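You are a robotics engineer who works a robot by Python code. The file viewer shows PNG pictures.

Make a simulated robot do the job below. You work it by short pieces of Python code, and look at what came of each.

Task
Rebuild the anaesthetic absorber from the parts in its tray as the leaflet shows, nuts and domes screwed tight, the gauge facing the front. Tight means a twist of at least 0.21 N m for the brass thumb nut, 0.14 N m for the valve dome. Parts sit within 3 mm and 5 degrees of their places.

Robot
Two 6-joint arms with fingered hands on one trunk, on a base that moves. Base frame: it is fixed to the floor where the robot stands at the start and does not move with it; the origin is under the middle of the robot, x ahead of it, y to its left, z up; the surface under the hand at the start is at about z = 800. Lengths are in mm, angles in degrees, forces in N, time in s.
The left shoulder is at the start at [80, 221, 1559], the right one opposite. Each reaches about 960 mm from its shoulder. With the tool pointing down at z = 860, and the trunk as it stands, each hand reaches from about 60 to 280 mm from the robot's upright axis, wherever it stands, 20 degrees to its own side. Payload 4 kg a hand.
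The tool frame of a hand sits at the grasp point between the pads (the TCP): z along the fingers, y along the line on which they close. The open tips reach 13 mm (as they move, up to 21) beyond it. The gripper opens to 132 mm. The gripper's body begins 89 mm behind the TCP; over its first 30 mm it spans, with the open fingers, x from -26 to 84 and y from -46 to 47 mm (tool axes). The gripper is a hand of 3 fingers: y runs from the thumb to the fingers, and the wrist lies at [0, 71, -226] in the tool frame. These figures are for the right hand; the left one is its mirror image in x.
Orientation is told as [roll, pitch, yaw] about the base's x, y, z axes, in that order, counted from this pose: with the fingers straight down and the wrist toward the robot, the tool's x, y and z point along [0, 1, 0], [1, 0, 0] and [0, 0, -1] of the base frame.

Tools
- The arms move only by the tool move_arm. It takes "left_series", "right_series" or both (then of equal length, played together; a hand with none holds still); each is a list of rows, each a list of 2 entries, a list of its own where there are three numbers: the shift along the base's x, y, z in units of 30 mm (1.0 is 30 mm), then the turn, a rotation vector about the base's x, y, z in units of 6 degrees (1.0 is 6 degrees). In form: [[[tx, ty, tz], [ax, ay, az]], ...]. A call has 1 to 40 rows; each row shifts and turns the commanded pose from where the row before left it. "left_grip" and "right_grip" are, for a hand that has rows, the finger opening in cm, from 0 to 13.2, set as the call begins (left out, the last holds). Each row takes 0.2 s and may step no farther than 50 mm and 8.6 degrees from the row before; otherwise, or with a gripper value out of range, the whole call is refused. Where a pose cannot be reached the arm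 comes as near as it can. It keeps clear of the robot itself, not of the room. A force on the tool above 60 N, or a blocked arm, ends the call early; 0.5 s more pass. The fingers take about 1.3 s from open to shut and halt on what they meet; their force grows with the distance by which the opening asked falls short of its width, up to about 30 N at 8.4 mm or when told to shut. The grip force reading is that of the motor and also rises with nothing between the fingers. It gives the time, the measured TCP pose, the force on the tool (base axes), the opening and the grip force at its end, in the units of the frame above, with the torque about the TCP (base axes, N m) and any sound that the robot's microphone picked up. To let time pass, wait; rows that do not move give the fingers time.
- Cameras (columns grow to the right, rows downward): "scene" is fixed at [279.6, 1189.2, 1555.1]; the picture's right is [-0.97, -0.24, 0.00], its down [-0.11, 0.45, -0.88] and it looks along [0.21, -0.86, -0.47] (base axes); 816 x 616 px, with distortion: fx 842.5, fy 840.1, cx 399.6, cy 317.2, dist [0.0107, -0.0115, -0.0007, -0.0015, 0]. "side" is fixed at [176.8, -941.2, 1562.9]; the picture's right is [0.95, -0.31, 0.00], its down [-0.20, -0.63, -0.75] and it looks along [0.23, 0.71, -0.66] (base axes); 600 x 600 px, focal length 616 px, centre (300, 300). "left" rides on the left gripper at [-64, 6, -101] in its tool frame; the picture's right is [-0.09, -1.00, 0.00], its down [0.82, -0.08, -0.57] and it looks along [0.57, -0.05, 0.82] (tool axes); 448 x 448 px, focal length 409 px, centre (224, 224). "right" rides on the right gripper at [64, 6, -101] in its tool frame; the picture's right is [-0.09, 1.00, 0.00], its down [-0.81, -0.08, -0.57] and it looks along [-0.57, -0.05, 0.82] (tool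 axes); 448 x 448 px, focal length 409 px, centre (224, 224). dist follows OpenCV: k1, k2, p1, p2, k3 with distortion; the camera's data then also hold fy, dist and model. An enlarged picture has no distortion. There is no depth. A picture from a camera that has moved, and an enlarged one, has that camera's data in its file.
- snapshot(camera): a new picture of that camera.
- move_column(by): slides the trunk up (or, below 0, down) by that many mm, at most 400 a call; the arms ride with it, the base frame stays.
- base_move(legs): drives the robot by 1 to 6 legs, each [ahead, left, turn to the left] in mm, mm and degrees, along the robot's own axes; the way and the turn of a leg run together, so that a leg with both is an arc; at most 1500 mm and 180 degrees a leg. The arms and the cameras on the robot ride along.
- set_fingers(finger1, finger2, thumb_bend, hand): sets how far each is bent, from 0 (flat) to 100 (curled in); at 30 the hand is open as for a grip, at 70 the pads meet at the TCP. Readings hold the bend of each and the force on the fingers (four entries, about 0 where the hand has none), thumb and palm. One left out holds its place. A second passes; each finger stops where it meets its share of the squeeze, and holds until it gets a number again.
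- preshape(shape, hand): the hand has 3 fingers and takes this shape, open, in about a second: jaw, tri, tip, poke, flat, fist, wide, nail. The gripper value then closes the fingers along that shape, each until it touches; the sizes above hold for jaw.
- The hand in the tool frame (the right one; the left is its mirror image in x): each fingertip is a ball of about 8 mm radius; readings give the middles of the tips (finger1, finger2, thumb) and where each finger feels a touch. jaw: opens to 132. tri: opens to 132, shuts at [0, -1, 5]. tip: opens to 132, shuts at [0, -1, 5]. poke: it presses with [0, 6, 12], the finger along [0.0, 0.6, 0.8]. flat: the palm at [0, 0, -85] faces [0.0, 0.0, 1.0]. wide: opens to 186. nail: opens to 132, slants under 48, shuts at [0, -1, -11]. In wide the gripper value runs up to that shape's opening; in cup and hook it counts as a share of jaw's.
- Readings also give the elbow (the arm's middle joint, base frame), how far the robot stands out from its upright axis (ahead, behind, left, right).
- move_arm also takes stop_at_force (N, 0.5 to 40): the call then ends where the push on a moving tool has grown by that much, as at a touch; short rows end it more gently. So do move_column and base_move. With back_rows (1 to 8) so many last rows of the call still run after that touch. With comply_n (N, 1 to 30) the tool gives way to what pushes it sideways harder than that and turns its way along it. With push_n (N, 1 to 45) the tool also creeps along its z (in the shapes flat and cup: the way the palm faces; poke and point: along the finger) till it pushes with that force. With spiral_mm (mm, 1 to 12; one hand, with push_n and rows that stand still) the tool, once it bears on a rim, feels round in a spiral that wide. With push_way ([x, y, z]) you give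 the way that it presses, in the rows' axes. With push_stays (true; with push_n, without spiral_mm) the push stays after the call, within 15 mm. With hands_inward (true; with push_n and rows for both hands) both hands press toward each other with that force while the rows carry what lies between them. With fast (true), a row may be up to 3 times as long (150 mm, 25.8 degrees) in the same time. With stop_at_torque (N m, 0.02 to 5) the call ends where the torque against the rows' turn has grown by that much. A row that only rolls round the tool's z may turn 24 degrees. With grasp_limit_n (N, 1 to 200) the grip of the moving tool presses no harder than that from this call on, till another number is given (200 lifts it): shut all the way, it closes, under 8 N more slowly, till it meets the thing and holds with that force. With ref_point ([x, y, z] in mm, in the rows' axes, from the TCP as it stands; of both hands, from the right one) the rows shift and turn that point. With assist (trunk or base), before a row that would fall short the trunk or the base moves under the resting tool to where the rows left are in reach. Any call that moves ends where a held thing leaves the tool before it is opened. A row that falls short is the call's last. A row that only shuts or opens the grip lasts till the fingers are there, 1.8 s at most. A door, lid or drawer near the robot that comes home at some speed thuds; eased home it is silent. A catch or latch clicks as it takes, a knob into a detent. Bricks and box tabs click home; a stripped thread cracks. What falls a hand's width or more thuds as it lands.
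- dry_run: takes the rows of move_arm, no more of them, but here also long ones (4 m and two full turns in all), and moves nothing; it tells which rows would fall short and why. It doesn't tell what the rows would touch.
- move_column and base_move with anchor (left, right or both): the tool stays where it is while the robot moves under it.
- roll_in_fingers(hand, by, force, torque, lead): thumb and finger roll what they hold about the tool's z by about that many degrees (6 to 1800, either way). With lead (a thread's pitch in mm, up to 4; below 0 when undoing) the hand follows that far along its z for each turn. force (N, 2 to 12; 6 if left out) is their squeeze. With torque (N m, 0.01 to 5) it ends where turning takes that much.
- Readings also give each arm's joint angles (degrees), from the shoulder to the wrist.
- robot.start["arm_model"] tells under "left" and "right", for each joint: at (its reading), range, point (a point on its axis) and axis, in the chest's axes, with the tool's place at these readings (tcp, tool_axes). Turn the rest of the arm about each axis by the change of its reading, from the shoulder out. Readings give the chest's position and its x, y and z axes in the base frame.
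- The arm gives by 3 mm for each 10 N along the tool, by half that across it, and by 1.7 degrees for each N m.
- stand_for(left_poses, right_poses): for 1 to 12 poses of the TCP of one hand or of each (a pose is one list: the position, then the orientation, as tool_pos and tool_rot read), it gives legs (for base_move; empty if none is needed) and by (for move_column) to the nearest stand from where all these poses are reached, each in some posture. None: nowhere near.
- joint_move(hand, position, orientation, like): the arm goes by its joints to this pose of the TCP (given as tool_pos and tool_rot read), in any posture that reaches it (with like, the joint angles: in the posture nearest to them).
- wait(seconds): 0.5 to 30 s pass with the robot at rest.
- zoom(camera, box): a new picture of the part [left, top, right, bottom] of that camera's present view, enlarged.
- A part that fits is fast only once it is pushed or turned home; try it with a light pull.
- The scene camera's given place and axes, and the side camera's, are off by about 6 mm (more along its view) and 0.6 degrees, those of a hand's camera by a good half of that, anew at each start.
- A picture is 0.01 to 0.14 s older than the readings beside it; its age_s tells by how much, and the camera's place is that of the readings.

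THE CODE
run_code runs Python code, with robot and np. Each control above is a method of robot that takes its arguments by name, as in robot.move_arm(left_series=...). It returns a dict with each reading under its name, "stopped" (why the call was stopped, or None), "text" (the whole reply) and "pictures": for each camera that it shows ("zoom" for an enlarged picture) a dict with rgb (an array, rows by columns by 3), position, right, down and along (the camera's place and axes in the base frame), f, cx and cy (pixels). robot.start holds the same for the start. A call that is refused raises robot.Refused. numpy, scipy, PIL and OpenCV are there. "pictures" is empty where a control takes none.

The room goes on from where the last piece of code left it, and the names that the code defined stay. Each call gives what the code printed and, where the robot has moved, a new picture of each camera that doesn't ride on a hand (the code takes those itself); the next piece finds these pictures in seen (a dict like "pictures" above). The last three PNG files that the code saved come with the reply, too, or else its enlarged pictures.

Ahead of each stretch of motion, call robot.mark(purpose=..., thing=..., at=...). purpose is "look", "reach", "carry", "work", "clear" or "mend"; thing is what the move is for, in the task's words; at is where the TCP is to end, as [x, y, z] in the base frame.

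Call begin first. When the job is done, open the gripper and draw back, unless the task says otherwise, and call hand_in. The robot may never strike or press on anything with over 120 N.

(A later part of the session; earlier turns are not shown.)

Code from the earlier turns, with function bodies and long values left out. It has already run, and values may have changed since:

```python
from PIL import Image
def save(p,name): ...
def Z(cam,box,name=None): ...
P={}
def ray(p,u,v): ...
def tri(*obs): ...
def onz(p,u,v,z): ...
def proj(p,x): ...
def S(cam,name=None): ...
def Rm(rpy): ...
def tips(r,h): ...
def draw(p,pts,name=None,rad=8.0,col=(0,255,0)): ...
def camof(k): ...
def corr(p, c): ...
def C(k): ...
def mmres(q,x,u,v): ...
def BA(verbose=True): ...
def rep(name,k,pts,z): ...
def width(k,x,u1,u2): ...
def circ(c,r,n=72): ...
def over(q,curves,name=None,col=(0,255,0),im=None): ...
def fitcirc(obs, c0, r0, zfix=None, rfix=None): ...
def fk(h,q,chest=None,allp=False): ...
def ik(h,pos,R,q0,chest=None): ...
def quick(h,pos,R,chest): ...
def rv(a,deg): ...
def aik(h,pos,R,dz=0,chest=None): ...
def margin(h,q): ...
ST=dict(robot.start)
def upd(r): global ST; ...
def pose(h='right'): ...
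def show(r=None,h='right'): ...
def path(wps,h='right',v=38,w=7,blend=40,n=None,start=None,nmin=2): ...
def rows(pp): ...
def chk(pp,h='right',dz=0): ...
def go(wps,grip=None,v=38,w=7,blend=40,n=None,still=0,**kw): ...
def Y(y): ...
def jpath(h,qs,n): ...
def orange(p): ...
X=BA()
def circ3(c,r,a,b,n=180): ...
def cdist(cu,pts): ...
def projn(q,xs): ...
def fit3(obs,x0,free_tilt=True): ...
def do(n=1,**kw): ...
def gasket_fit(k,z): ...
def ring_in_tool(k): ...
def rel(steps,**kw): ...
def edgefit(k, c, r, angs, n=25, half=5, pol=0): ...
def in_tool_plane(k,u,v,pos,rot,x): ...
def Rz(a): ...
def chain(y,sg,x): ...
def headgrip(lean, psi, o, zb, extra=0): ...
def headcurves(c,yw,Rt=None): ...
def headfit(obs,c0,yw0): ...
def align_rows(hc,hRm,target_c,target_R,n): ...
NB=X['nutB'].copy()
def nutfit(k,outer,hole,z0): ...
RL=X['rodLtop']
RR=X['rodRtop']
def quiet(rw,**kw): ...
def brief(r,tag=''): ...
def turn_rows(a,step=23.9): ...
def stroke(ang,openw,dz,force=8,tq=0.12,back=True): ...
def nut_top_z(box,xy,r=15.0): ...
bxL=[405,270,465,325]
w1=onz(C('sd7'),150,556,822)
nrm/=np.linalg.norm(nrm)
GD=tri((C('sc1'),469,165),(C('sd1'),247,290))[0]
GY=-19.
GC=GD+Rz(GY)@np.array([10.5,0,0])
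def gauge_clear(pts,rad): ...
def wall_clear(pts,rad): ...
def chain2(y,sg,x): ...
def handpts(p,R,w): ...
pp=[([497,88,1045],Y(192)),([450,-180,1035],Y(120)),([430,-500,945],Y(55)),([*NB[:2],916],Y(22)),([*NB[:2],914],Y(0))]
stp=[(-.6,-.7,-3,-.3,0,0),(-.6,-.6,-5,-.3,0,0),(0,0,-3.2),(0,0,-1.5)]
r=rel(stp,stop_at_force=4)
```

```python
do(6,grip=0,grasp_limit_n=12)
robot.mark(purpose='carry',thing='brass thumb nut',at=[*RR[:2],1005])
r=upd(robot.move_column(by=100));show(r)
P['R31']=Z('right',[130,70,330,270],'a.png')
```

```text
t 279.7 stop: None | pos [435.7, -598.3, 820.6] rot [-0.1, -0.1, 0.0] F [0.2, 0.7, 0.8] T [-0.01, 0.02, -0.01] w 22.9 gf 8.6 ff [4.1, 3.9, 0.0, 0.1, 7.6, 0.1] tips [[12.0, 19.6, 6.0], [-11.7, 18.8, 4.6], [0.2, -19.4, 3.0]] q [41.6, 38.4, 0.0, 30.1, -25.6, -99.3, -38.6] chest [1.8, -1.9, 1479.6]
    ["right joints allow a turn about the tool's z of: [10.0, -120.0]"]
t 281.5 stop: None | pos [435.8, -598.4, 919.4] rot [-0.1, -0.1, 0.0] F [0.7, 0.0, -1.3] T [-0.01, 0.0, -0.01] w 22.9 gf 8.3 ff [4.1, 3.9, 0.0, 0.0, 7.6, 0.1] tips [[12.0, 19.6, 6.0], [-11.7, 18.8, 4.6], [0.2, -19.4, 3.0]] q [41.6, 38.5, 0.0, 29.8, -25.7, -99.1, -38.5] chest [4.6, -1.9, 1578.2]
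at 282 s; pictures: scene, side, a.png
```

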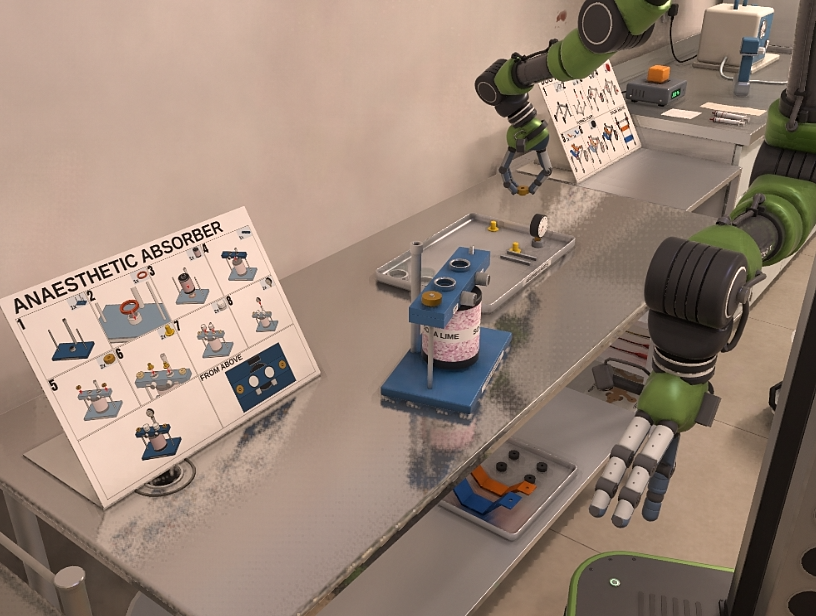

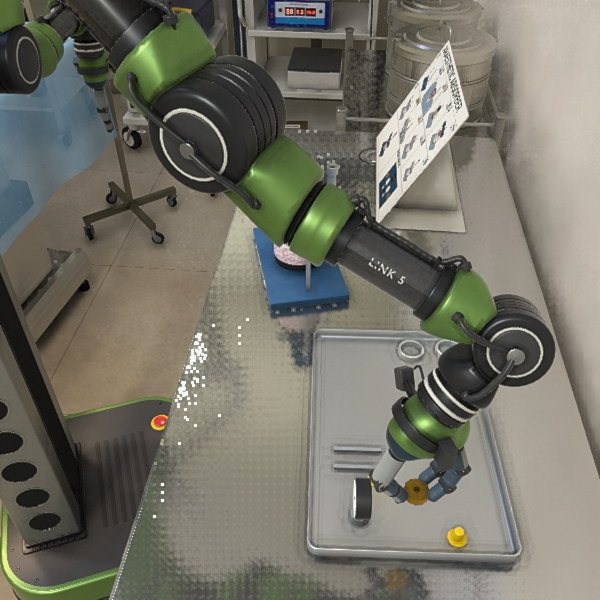

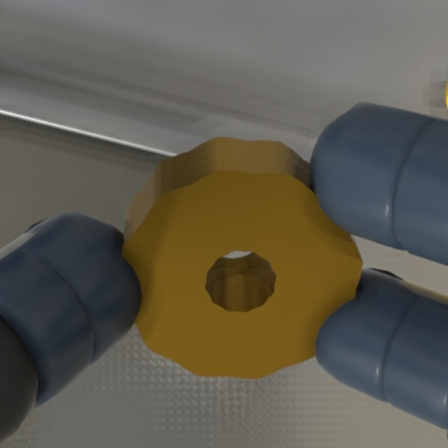

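```python
p,R=pose();nT=R.T@(onz(C('R31'),241,282,p[2]-1.5)-p);print(nT)
print([(y,int(margin('right',aik('right',[*RR[:2],988],Y(y),0,ST['chest position'])))) for y in range(85,200,5)])
Rp=Y(183);tg=RR[:2]-(Rp@nT)[:2]
pp=[([432,-560,935],Y(40)),([440,-350,1010],Y(110)),([465,-150,1035],Y(165)),([*tg,1030],Rp),([*tg,1007],Rp)]
chk(path(pp,v=44,w=7.8,blend=40))
go(pp,v=44,w=7.8,blend=40,still=1)
bxR=[440,222,500,277]
P['sc39']=Z('scene',bxR,'a.png');P['sd49']=Z('side',[280,180,340,240],'b.png')
```

```text
[-1.69  1.71  1.51]
[(85, 1), (90, 3), (95, 6), (100, 9), (105, 12), (110, 15), (115, 18), (120, 21), (125, 24), (130, 27), (135, 30), (140, 33), (145, 36), (150, 39), (155, 42), (160, 38), (165, 33), (170, 27), (175, 21), (180, 14), (185, 8), (190, 1), (195, -5)]
n 26 margins [16, 16, 15, 15, 16, 18, 19, 21, 23, 24, 26, 27, 29, 31, 32, 34, 35, 35, 34, 33, 32, 27, 21, 17, 10, 9, 9] max joint step 7.5 end q [ -19.02   -6.19    0.    107.51  -11.4   -63.03 -162.31]
t 287.9 stop: None | pos [475.1, -107.8, 1010.9] rot [-0.2, 0.1, -177.1] F [0.3, -0.2, -0.5] T [0.01, 0.02, -0.01] w 21.2 gf 12.4 ff [5.6, 5.8, 0.0, 0.0, 10.2, 0.0] tips [[11.3, 18.5, 4.5], [-11.8, 17.6, 4.9], [0.2, -19.1, 4.5]] q [-18.5, -6.1, 0.0, 108.1, -11.1, -63.4, -162.7] chest [2.3, 0.4, 1578.8]
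    ["right joints allow a turn about the tool's z of: [90.0, 0.0]"]
at 288 s; pictures: scene, side, a.png, b.png
```

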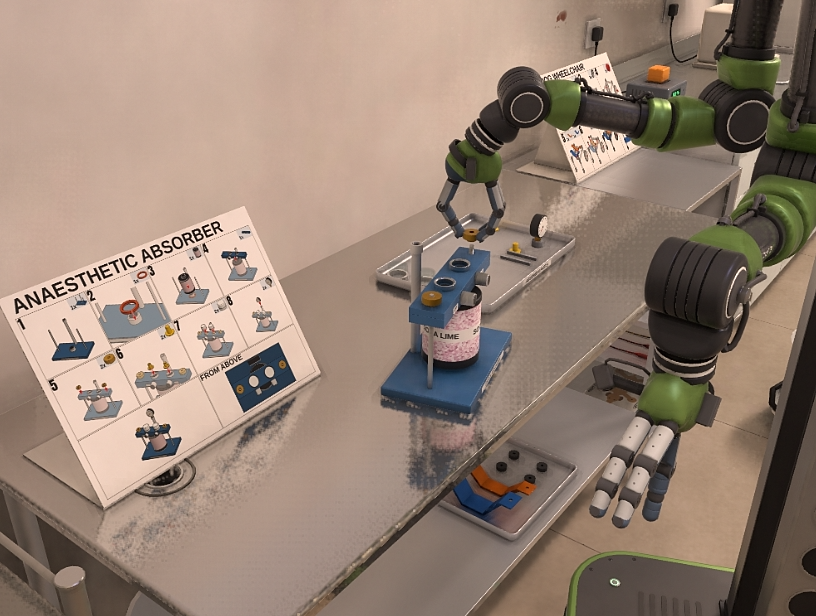

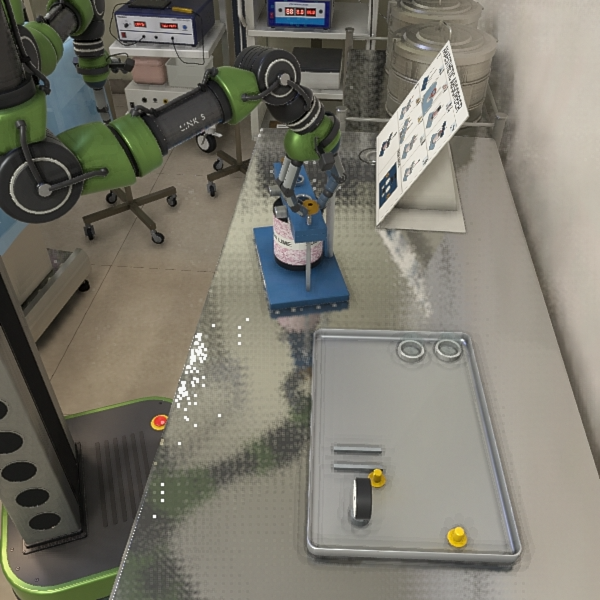

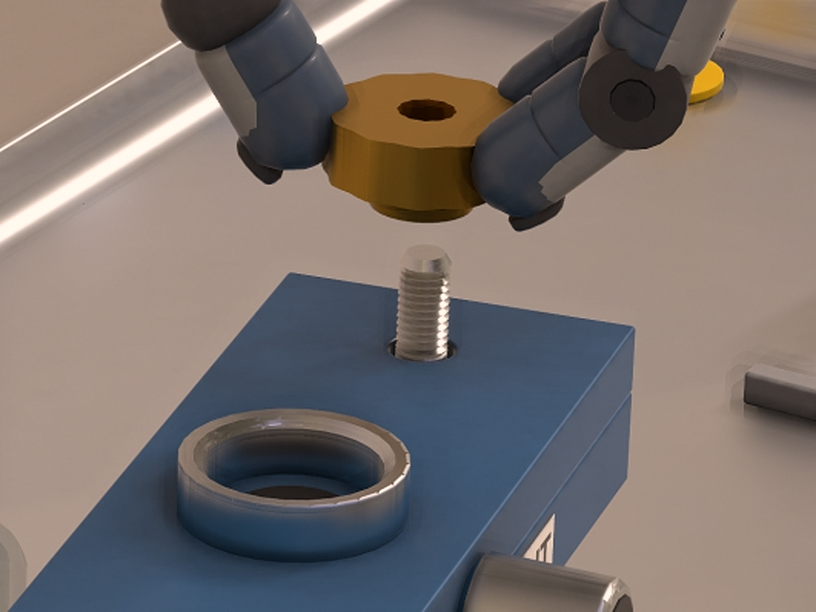

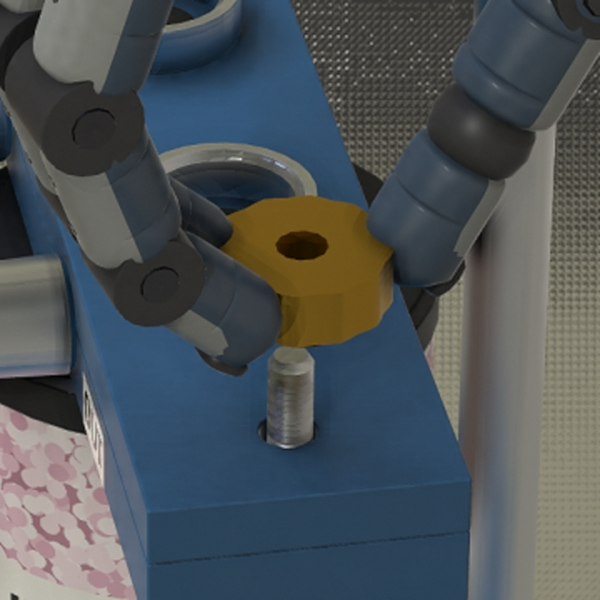

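```python
nt=tri((C('sc39'),427,110),(C('sd49'),302,245));rt_=tri((C('sc39'),426,252),(C('sd49'),291,355));d=rt_[0]-nt[0];print(nt,rt_,d)
x,e=fit3([(C('sc39'),15.1,[(360,140),(400,147),(450,147),(350,83),(400,73),(440,74),(485,82)]),(C('sd49'),15.1,[(270,197),(310,196),(350,203),(395,255),(375,278),(340,293),(300,294)]),(C('sc39'),4.1,[(397,110),(457,110),(427,99),(427,121)]),(C('sd49'),4.1,[(276,245),(329,245),(302,230),(302,260)])],nt[0]);print(x,e)
if np.hypot(*d[:2])<4:
    dz=nt[0][2]-989.8
    stp=[(d[0]*.6,d[1]*.6,-2),(d[0]*.4,d[1]*.4,-3),(0,0,-2.5),(0,0,-2.5)];rem=dz-10+3.5
    stp+=[(0,0,-rem/8)]*8
    robot.mark(purpose='carry',thing='brass thumb nut',at=[*(pose()[0][:2]+d[:2]),990.5])
    r=rel(stp,stop_at_force=3)
    P['sc40']=Z('scene',bxR,'a.png');P['sd50']=Z('side',[280,180,340,240],'b.png')
```

```text
(array([ 473.09, -106.91, 1008.54]), [0.12590864362831197, 0.12590864362832133]) (array([ 471.99, -105.35,  986.1 ]), [0.07806720829146159, 0.07806720829122524]) [ -1.09   1.56 -22.44]
[ 473.34 -106.81 1008.49    0.76    0.78] 0.2596059330409894
t 290.8 stop: stopped in row 12 (right hand): the force on the tool changed by as much as was asked; the commanded pose now lies on the row's line, as far along as the tool got | pos [474.1, -106.1, 991.3] rot [-0.2, 0.1, -177.1] F [0.4, -1.4, -0.2] T [-0.05, 0.0, -0.01] w 21.4 gf 11.9 ff [6.2, 5.7, 0.1, 0.0, 10.4, 0.1] tips [[11.3, 18.5, 4.5], [-11.8, 17.6, 4.9], [0.2, -19.1, 4.5]] q [-18.9, -6.3, 0.0, 105.3, -11.7, -60.4, -161.6] chest [2.4, 0.4, 1578.7]
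    ["right joints allow a turn about the tool's z of: [100.0, 0.0]", "stopped in row 12 (right hand): the force on the tool changed by as much as was asked; the commanded pose now lies on the row's line, as far along as the tool got"]
at 291 s; pictures: scene, side, a.png, b.png
```

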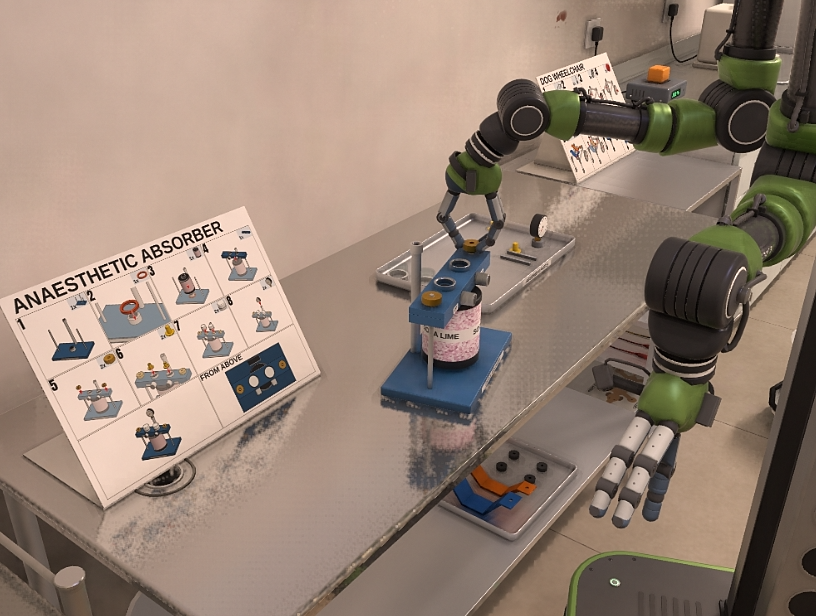

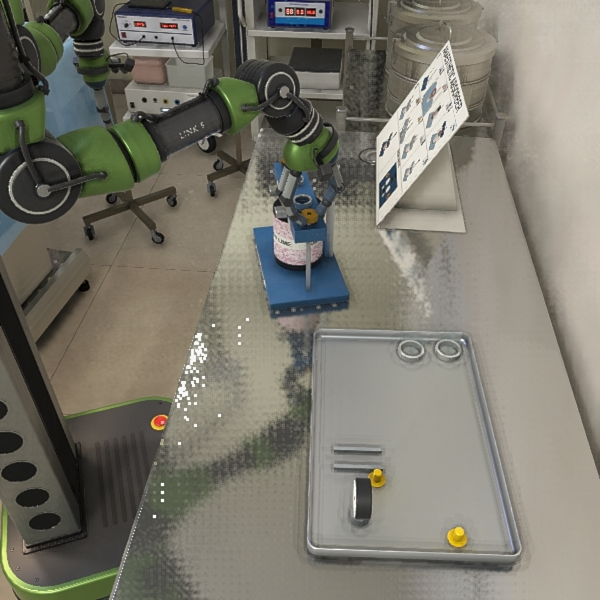

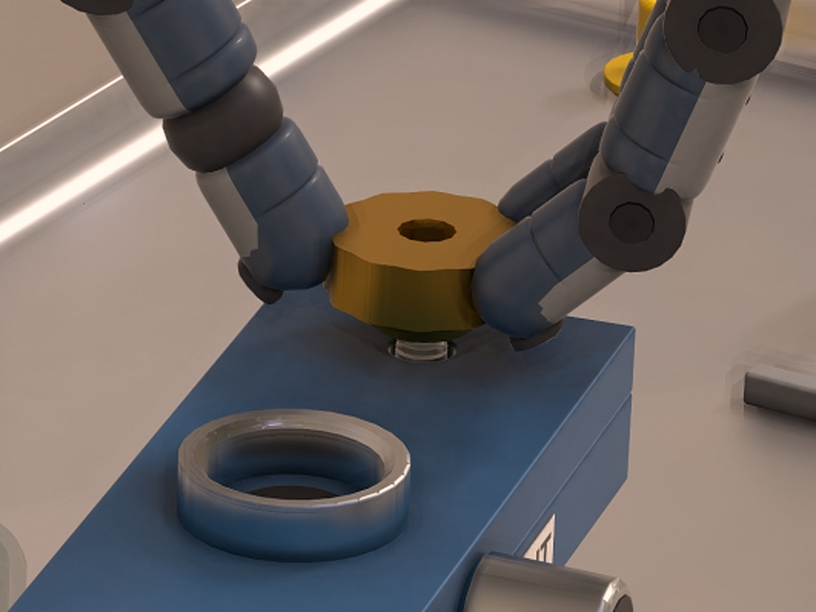

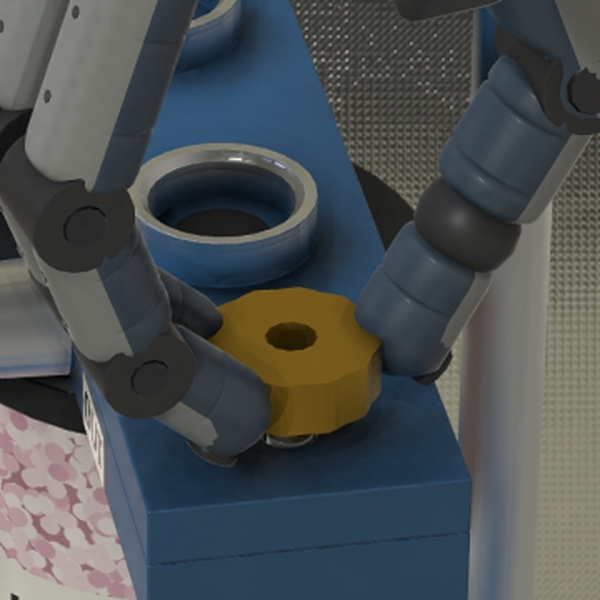

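```python
robot.mark(purpose='work',thing='brass thumb nut',at=[472.3,-105.3,986.5])
print('nut z',nut_top_z(bxR,RR[:2]))
off=np.array([-1.8,1.0,0])
r=quiet([(0,0,-.08,0,0,-8.4)]*10,ref_point=[float(a) for a in off],grasp_limit_n=8,stop_at_torque=0.12);brief(r,'turn')
o2=Rz(-84)@off
r=quiet([(o2[0]*.8,o2[1]*.8,0)]+turn_rows(84),grip=38);brief(r,'back')
zp=nut_top_z(bxR,RR[:2]);print('nut z',zp)
for i in range(4):
    ok=stroke(84,38,0.25,tq=0.1)
    z=nut_top_z(bxR,RR[:2]);print('   nut z',round(z,2))
    if not ok: break
save(P['scN'],'a.png');P['sd51']=Z('side',[280,180,340,240],'b.png')
```

```text
nut z 989.849999999991
turn t 293.3 None [471.8, -106.7, 991.0] [-0.1, 0.0, 98.8] F [1.9, -2.1, 1.7] T [-0.02, 0.02, 0.03] w 22.3 ff [4.3, 3.8, 8.5] []
back t 294.9 None [471.7, -104.0, 990.6] [-0.1, 0.1, -176.9] F [0.5, 0.2, -0.2] T [0.0, 0.03, 0.0] w 39.1 ff [0.0, 0.1, 0.0] []
nut z 989.5999999999913
turn t 297.7 None [471.9, -105.1, 989.3] [0.0, 0.0, 98.7] F [3.0, 0.3, 0.9] T [0.0, -0.02, 0.02] w 21.0 ff [4.2, 4.9, 8.5] []
back t 300.1 None [472.1, -105.9, 990.9] [0.1, 0.0, -177.0] F [-0.2, -1.5, -0.2] T [-0.01, 0.0, 0.02] w 37.8 ff [0.0, 0.1, 0.1] []
   nut z 989.3
turn t 302.9 None [470.9, -106.8, 990.8] [-0.2, -0.1, 99.1] F [1.6, -2.1, 0.2] T [-0.02, -0.03, 0.04] w 20.7 ff [3.1, 4.0, 8.6] []
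back t 305.4 None [470.4, -106.5, 991.1] [0.2, 0.1, -177.0] F [0.8, -0.7, -0.4] T [0.02, 0.0, -0.01] w 37.4 ff [0.0, 0.0, 0.0] []
   nut z 988.95
turn t 308.0 None [470.5, -106.4, 990.3] [-0.4, 0.3, 99.3] F [1.0, -1.0, 0.6] T [-0.01, 0.0, 0.03] w 21.3 ff [4.3, 3.8, 7.6] []
back t 310.4 None [471.4, -104.3, 989.0] [-0.2, -0.1, -176.8] F [-0.7, -0.1, 0.0] T [0.0, 0.03, -0.02] w 37.2 ff [0.0, 0.0, 0.1] []
   nut z 988.7
turn t 313.2 None [471.8, -105.9, 988.7] [-0.2, 0.0, 98.9] F [1.6, -1.1, 0.2] T [-0.01, -0.01, 0.04] w 20.5 ff [3.5, 2.6, 6.3] []
back t 315.7 None [471.3, -105.4, 989.2] [0.0, 0.1, -177.0] F [-0.1, -0.7, -0.7] T [0.01, -0.02, -0.03] w 36.4 ff [0.1, 0.0, 0.0] []
   nut z 988.45
at 316 s; pictures: scene, side, a.png, b.png
```

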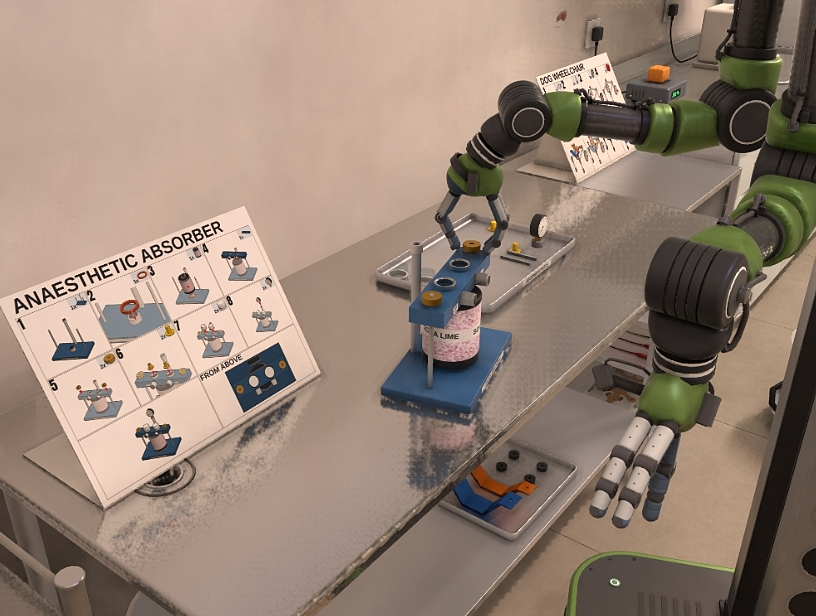

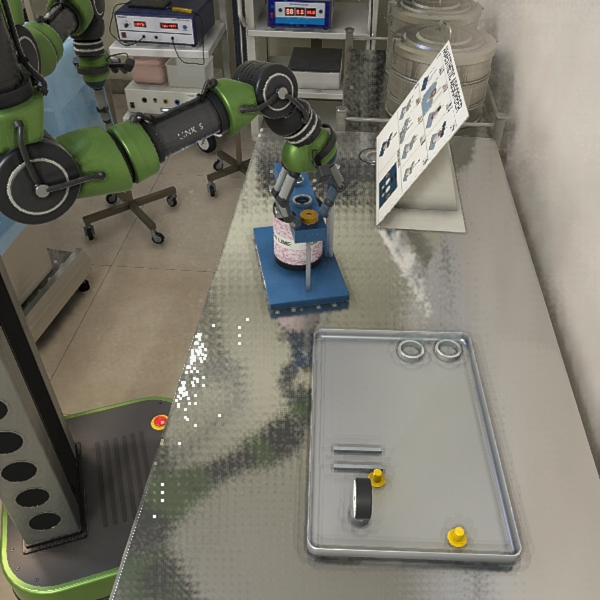

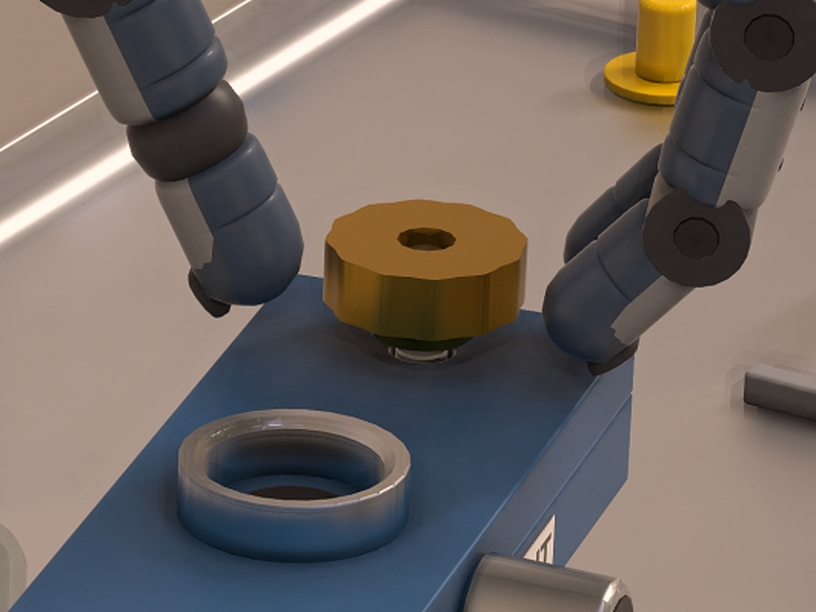

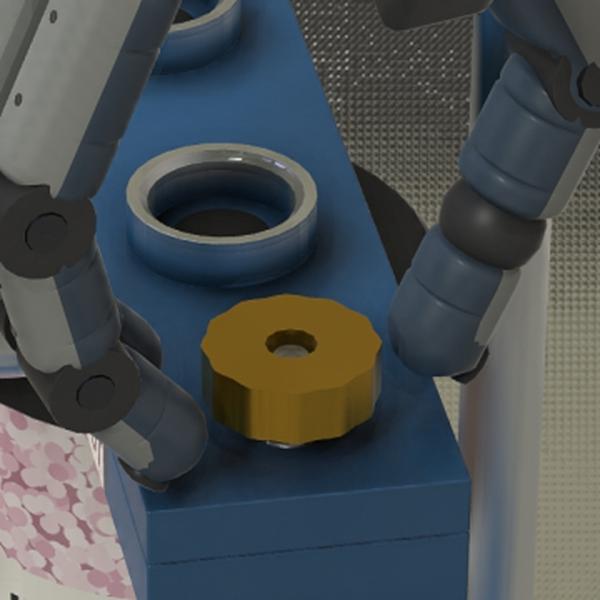

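```python
for i in range(14):
    r=quiet([(0.6 if i==0 else 0,0.3 if i==0 else 0,-.23)]+[(0,0,0)]*2+turn_rows(-84),grip=0,grasp_limit_n=8,stop_at_torque=0.1)
    if r['stopped']: brief(r,'turn');break
    tq=r['right_wrist_torque'][2]
    r=quiet([(0,0,0)]+turn_rows(84),grip=38)
    z=nut_top_z(bxR,RR[:2]);print('tq',tq,'nut z',round(z,2),r['right_tool_pos'],r['stopped'])
    if z<984.85 or r['stopped']: break
save(P['scN'],'a.png')
```

```text
tq 0.03 nut z 988.15 [472.4, -106.3, 989.8] None
tq 0.07 nut z 987.85 [472.4, -106.2, 989.7] None
tq 0.04 nut z 987.55 [472.2, -104.8, 990.2] None
tq 0.06 nut z 987.3 [471.7, -105.0, 988.5] None
tq 0.03 nut z 987.05 [471.7, -104.7, 989.7] None
tq 0.03 nut z 986.75 [472.2, -104.7, 989.0] None
tq 0.02 nut z 986.45 [472.7, -105.0, 989.2] None
tq 0.05 nut z 986.15 [472.1, -105.1, 988.2] None
tq 0.03 nut z 985.85 [472.5, -105.5, 986.8] None
tq 0.04 nut z 985.6 [471.6, -104.3, 987.7] None
tq 0.06 nut z 985.35 [472.1, -105.0, 986.6] None
tq 0.07 nut z 985.05 [471.2, -104.1, 987.0] None
tq 0.12 nut z 984.9 [472.9, -105.7, 986.8] None
turn t 387.0 stopped in row 7 (right hand): the torque grew by the amount asked; th [471.4, -105.9, 985.2] [-0.5, 0.2, 115.1] F [-2.3, -1.6, -0.1] T [0.0, 0.03, 0.01] w 22.8 ff [5.1, 4.1, 6.5] []
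at 387 s; pictures: scene, side, a.png
```

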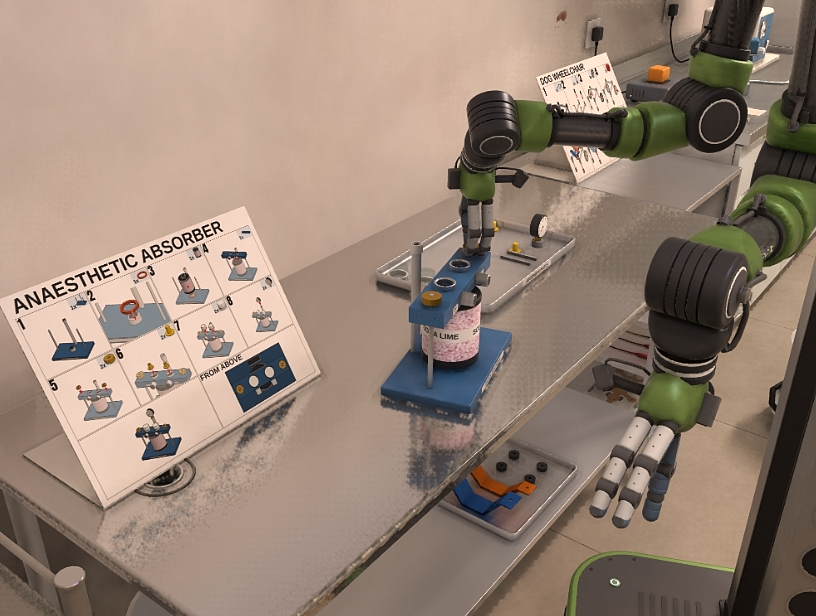

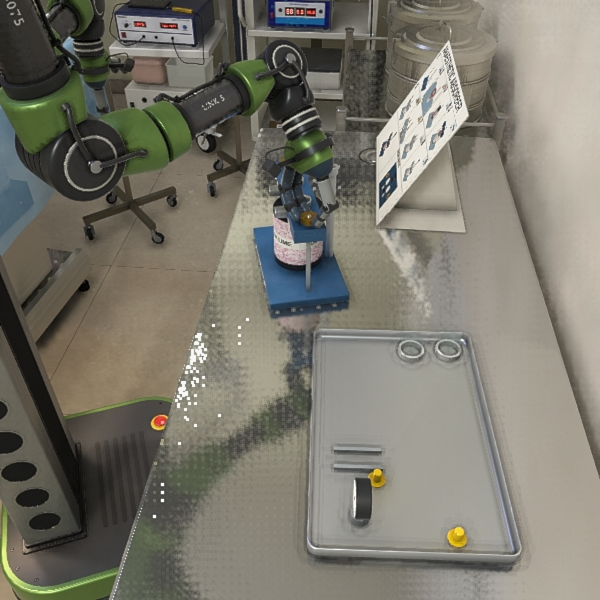

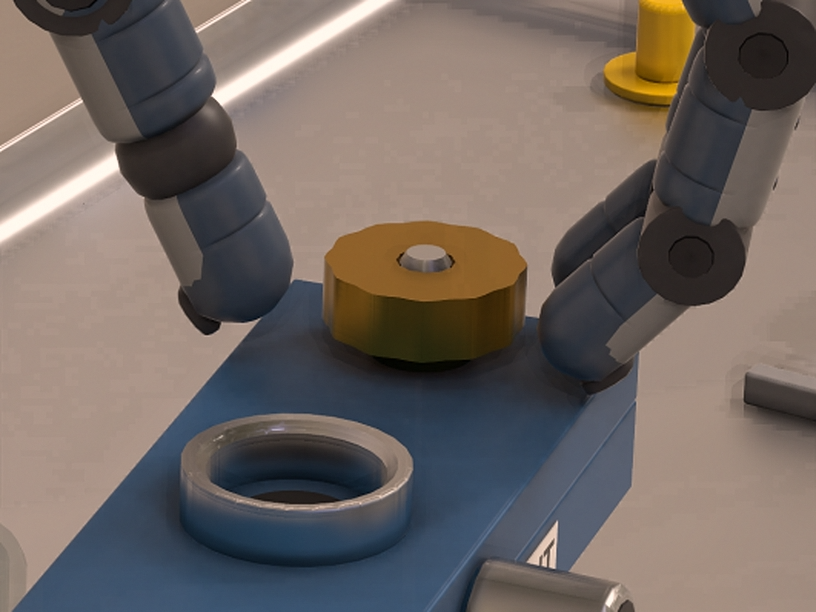

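```python
r=quiet([(0.4,0.3,0.5)]+turn_rows(66),grip=38);brief(r,'back')
print('nut z',nut_top_z(bxR,RR[:2]))
r=quiet([(0,0,0)]*6,grip=0,grasp_limit_n=26);brief(r,'grip')
r=quiet([(0,0,0,0,0,-3)]*24,stop_at_torque=0.27);brief(r,'tighten');print(r['stopped'])
P['R32']=Z('right',[130,70,330,270],'a.png')
```

```text
back t 389.3 None [473.2, -104.9, 986.0] [-0.3, 0.2, -178.9] F [-0.1, -0.4, -0.5] T [0.02, -0.01, -0.02] w 39.8 ff [0.1, 0.1, 0.1] []
nut z 984.8999999999955
grip t 392.2 None [473.1, -105.2, 985.9] [-0.5, 0.2, -179.2] F [2.2, -1.7, 0.2] T [0.01, 0.04, -0.11] w 23.6 ff [11.0, 12.4, 24.7] []
tighten t 394.5 stopped in row 7 (right hand): the torque grew by the amount asked; th [471.7, -105.6, 985.7] [-0.3, 0.2, 163.8] F [1.1, -2.8, -0.7] T [-0.02, 0.02, 0.2] w 23.1 ff [16.5, 13.6, 23.5] []
stopped in row 7 (right hand): the torque grew by the amount asked; the commanded pose is now the measured one
at 395 s; pictures: scene, side, a.png
```

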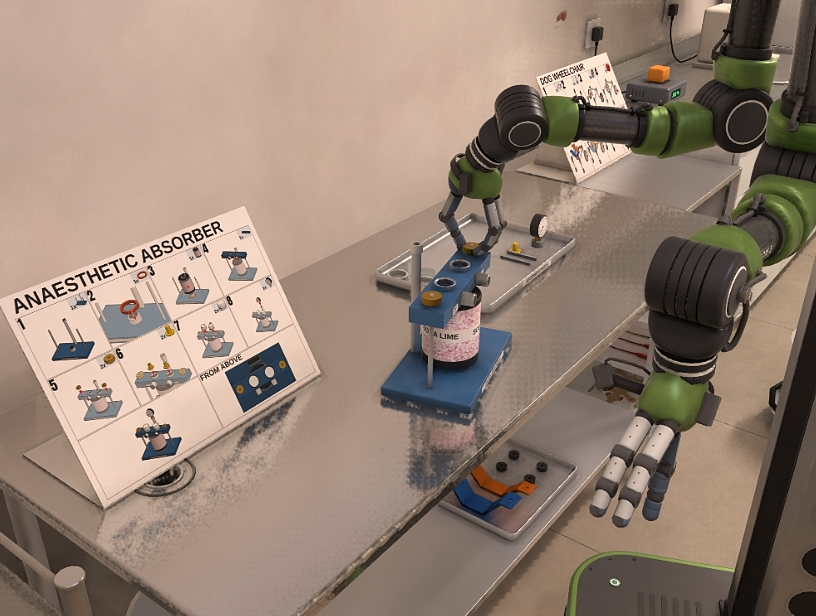

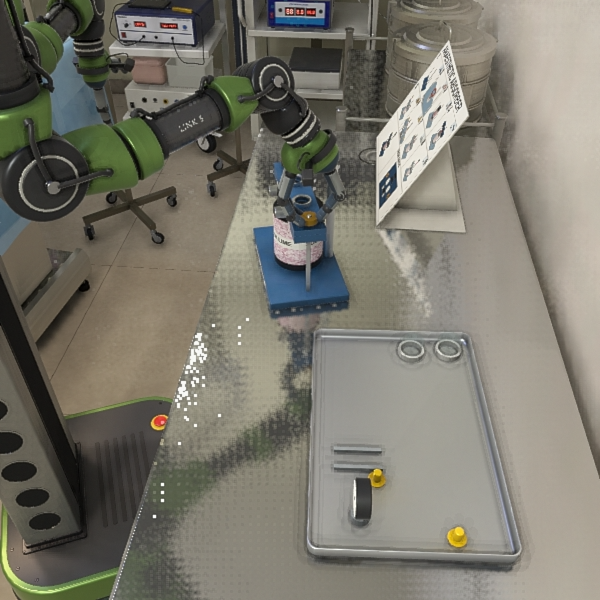

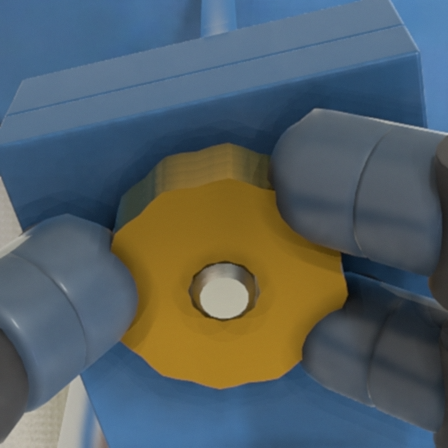

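```python
r=quiet([(0,0,0,0,0,-2)]*14,stop_at_torque=0.11);brief(r,'tighten')
P['R33']=Z('right',[130,70,330,270],'a.png');print(robot.snapshot(camera='right').keys())
```

```text
tighten t 395.6 stopped in row 4 (right hand): the torque grew by the amount asked; th [471.6, -107.2, 985.6] [0.1, 0.2, 161.0] F [0.8, -3.4, 0.9] T [0.0, 0.0, 0.18] w 23.2 ff [16.3, 14.5, 23.5] []
dict_keys(['stopped', 'text', 'taken', 'pictures'])
at 396 s; pictures: scene, side, a.png
```

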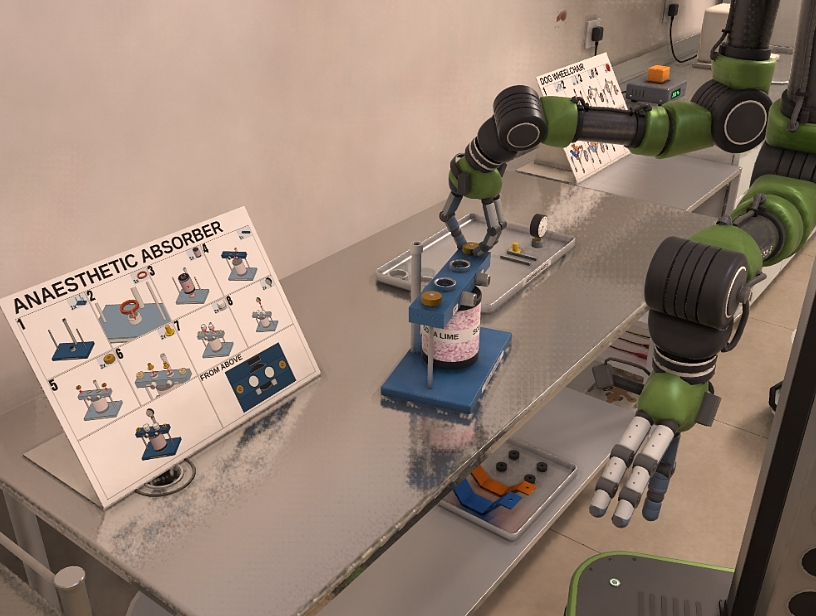

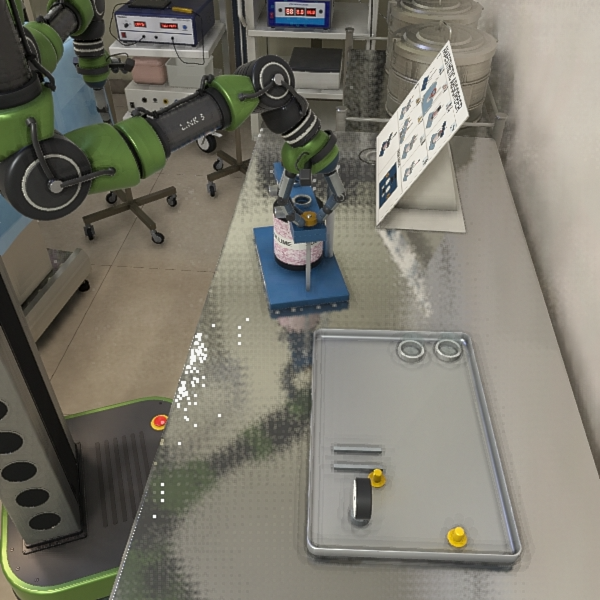

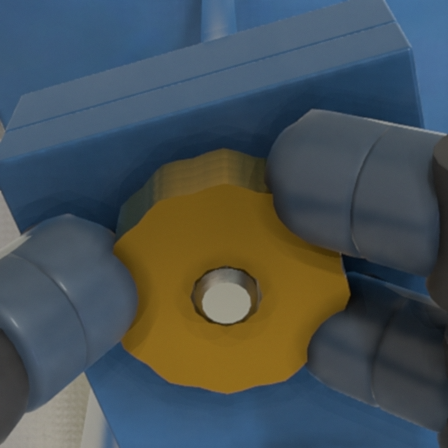

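```python
for i in range(4):
    r=quiet([(0,0,0,0,0,-2.5)]*2,stop_at_torque=0.3);brief(r,'tighten')
    if r['right_wrist_torque'][2]>=0.29 or r['stopped']: break
P['R34']=Z('right',[130,70,330,270],'a.png')
```

```text
tighten t 396.5 None [471.5, -107.7, 985.6] [-0.1, 0.2, 156.1] F [-0.6, -3.2, -0.5] T [-0.03, 0.01, 0.41] w 23.1 ff [18.9, 14.7, 25.2] []
at 397 s; pictures: scene, side, a.png
```

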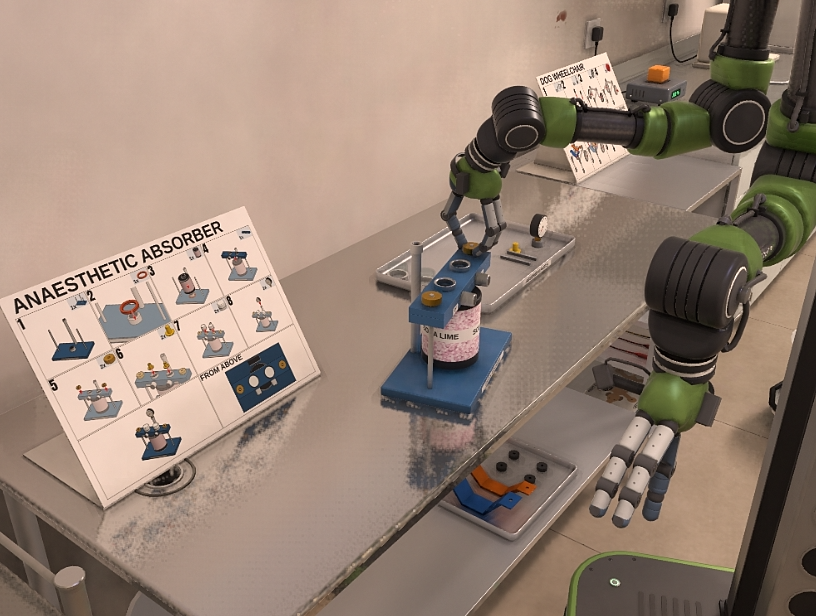

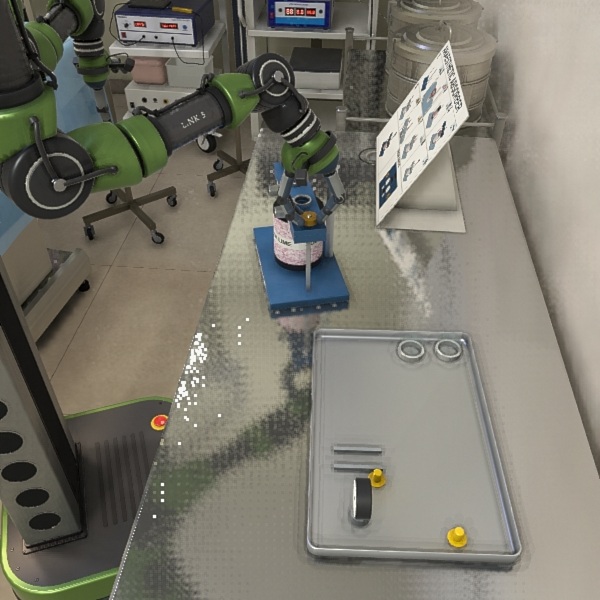

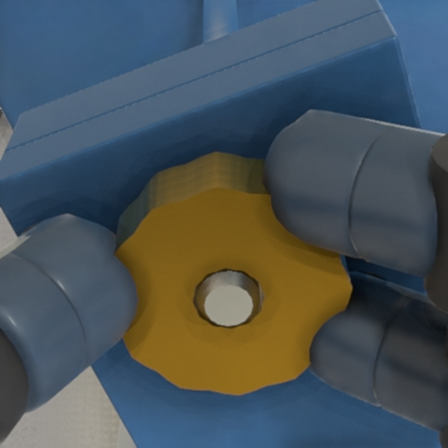

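```python
robot.mark(purpose='clear',thing='brass thumb nut',at=[472,-105,1015])
r=quiet([(0,0.5,0,0,0,4),(0,0,0)],grip=40);brief(r)
pp=[([471,-105,1024],Y(162)),([488,60,1024],Y(190)),([498.8,92.6,1020],Y(195)),([498.8,92.6,986.3],Y(195))]
chk(path(pp,v=36,blend=25))
robot.mark(purpose='reach',thing='brass thumb nut',at=[498.8,92.6,986.3])
go(pp,v=36,blend=25)
print('nut z',nut_top_z(bxL,RL[:2]));save(P['scN'],'a.png');P['R35']=Z('right',[100,40,360,300],'b.png')
```

```text
t 397.5 None [471.6, -105.9, 985.9] [-0.3, 0.4, 159.9] F [0.0, -0.2, 0.3] T [0.05, 0.03, -0.02] w 40.0 ff [0.0, 0.0, 0.0] []
n 10 margins [38, 37, 34, 31, 29, 27, 24, 21, 19, 20, 21] max joint step 5.9 end q [ -39.73   11.8     0.     82.94  -18.2   -58.84 -150.83]
t 400.7 stop: None | pos [500.2, 92.4, 985.1] rot [0.2, -0.5, -165.2] F [-0.2, 0.4, -0.2] T [0.01, -0.01, -0.02] w 39.6 gf 0.1 ff [0.1, 0.0, 0.0, 0.1, 0.0, 0.0] tips [[12.0, 28.4, 5.2], [-12.1, 28.1, 5.1], [0.0, -29.1, 4.0]] q [-40.1, 11.9, 0.0, 83.2, -18.5, -59.6, -150.5] chest [1.6, 1.0, 1579.1]
    ["right joints allow a turn about the tool's z of: [110.0, -10.0]"]
nut z 984.5999999999958
at 401 s; pictures: scene, side, a.png, b.png
```

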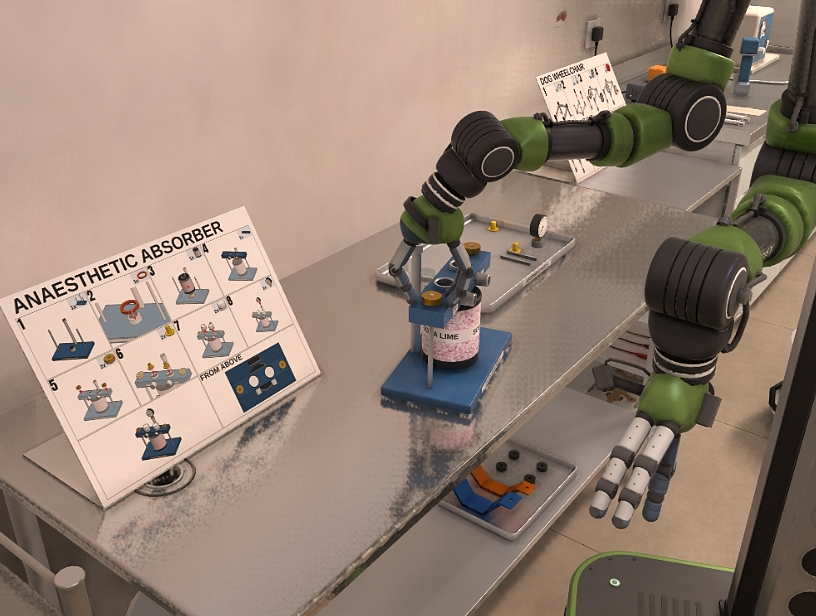

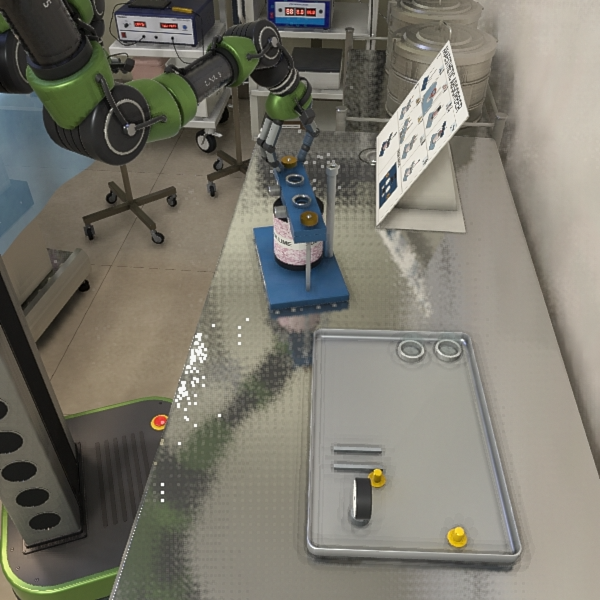

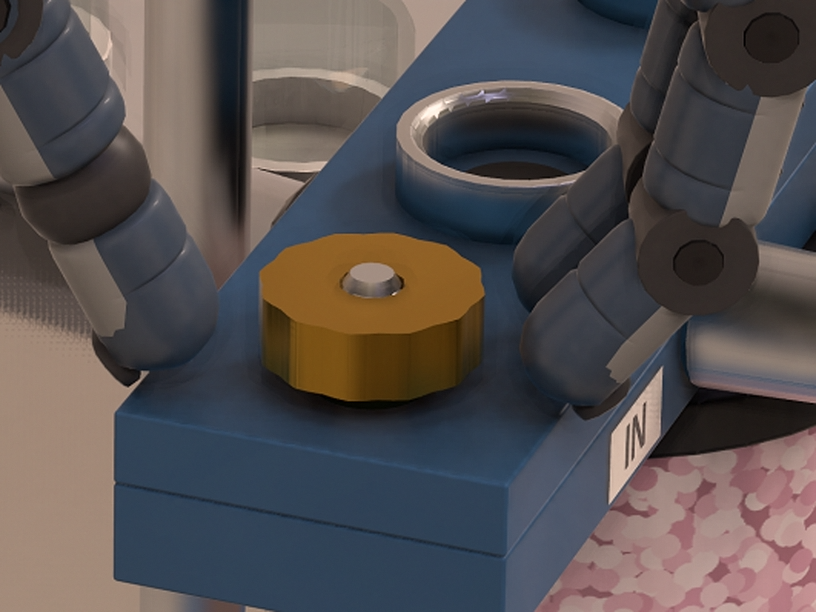

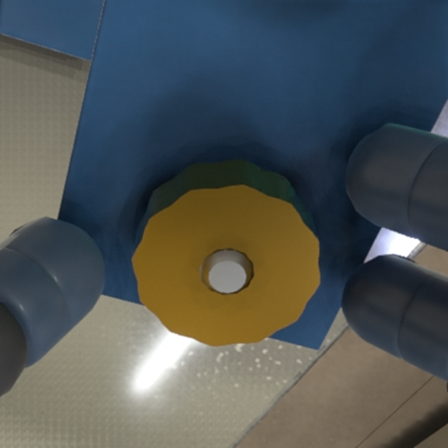

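```python
robot.mark(purpose='work',thing='brass thumb nut',at=[499,92.6,986])
r=quiet([(-.5,0,.5)]+[(0,0,0)]*5,grip=0,grasp_limit_n=26);brief(r,'grip')
P['R36']=Z('right',[130,70,330,270],'a.png')
t0=r['right_wrist_torque'][2]
r=quiet([(0,0,0,0,0,-3)]*26,stop_at_torque=round(0.26-t0,2));brief(r,'tighten')
P['R37']=Z('right',[130,70,330,270],'b.png')
```

```text
grip t 402.7 None [499.7, 92.5, 984.7] [0.2, -0.6, -165.1] F [2.4, -0.2, 0.4] T [-0.02, 0.02, 0.1] w 20.9 ff [12.4, 11.6, 24.6] []
tighten t 406.6 stopped in row 9 (right hand): the torque grew by the amount asked; th [498.6, 91.3, 984.6] [0.5, -0.3, 171.8] F [0.4, -2.0, -0.6] T [-0.01, 0.06, 0.21] w 20.9 ff [15.7, 12.9, 24.8] []
at 407 s; pictures: scene, side, a.png, b.png
```

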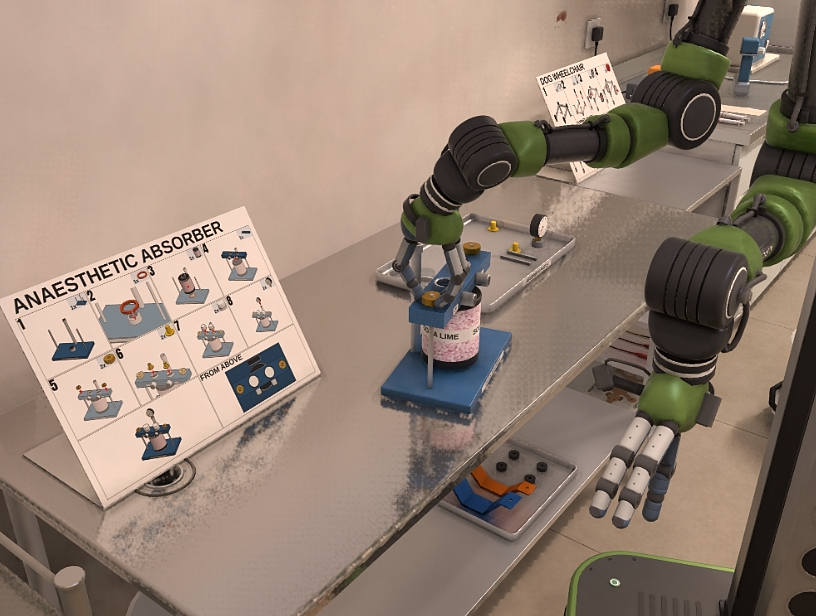

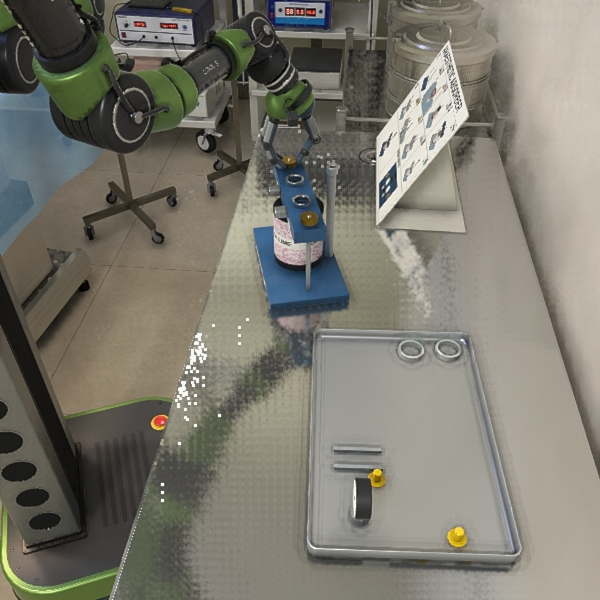

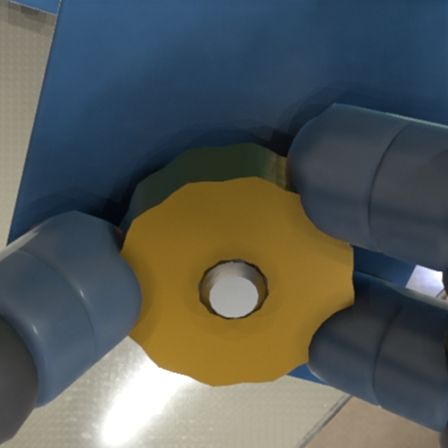

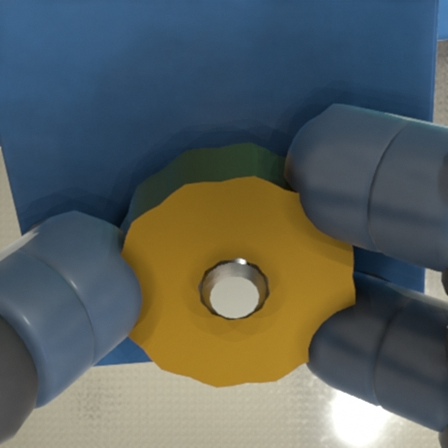

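```python
for i in range(8):
    r=quiet([(0,0,0,0,0,-1.5)]*2,stop_at_torque=0.3);brief(r,'tighten')
    if r['right_wrist_torque'][2]>=0.33 or r['stopped']: break
P['R38']=Z('right',[130,70,330,270],'a.png');P['sc41']=Z('scene',[395,235,515,335],'b.png');P['sd52']=Z('side',[260,150,360,255],'c.png')
```

```text
tighten t 407.3 None [498.7, 91.1, 984.5] [0.3, -0.2, 168.9] F [-0.3, -1.5, 0.4] T [-0.01, 0.09, 0.27] w 21.3 ff [17.3, 12.8, 24.9] []
tighten t 407.9 None [498.6, 91.1, 984.5] [0.5, -0.5, 166.2] F [-0.2, -2.2, 0.4] T [0.0, 0.12, 0.25] w 21.3 ff [17.6, 12.7, 24.9] []
tighten t 408.7 None [498.5, 91.0, 984.5] [0.4, -0.4, 163.3] F [-0.3, -2.2, 0.1] T [0.01, 0.04, 0.25] w 21.3 ff [18.1, 12.7, 25.6] []
tighten t 409.5 None [498.4, 90.9, 984.5] [0.3, 0.0, 160.1] F [-0.8, -3.0, 0.0] T [-0.05, 0.05, 0.28] w 20.9 ff [18.3, 12.9, 25.8] []
tighten t 410.2 None [498.3, 90.9, 984.5] [0.4, -0.4, 157.2] F [0.8, -2.1, 0.8] T [0.01, 0.05, 0.31] w 20.9 ff [18.3, 12.7, 26.2] []
tighten t 411.1 None [498.2, 90.9, 984.6] [0.6, -0.2, 154.0] F [-0.8, -3.5, -0.4] T [-0.02, 0.05, 0.39] w 20.9 ff [18.8, 12.5, 25.8] []
at 411 s; pictures: scene, side, a.png, b.png, c.png
```

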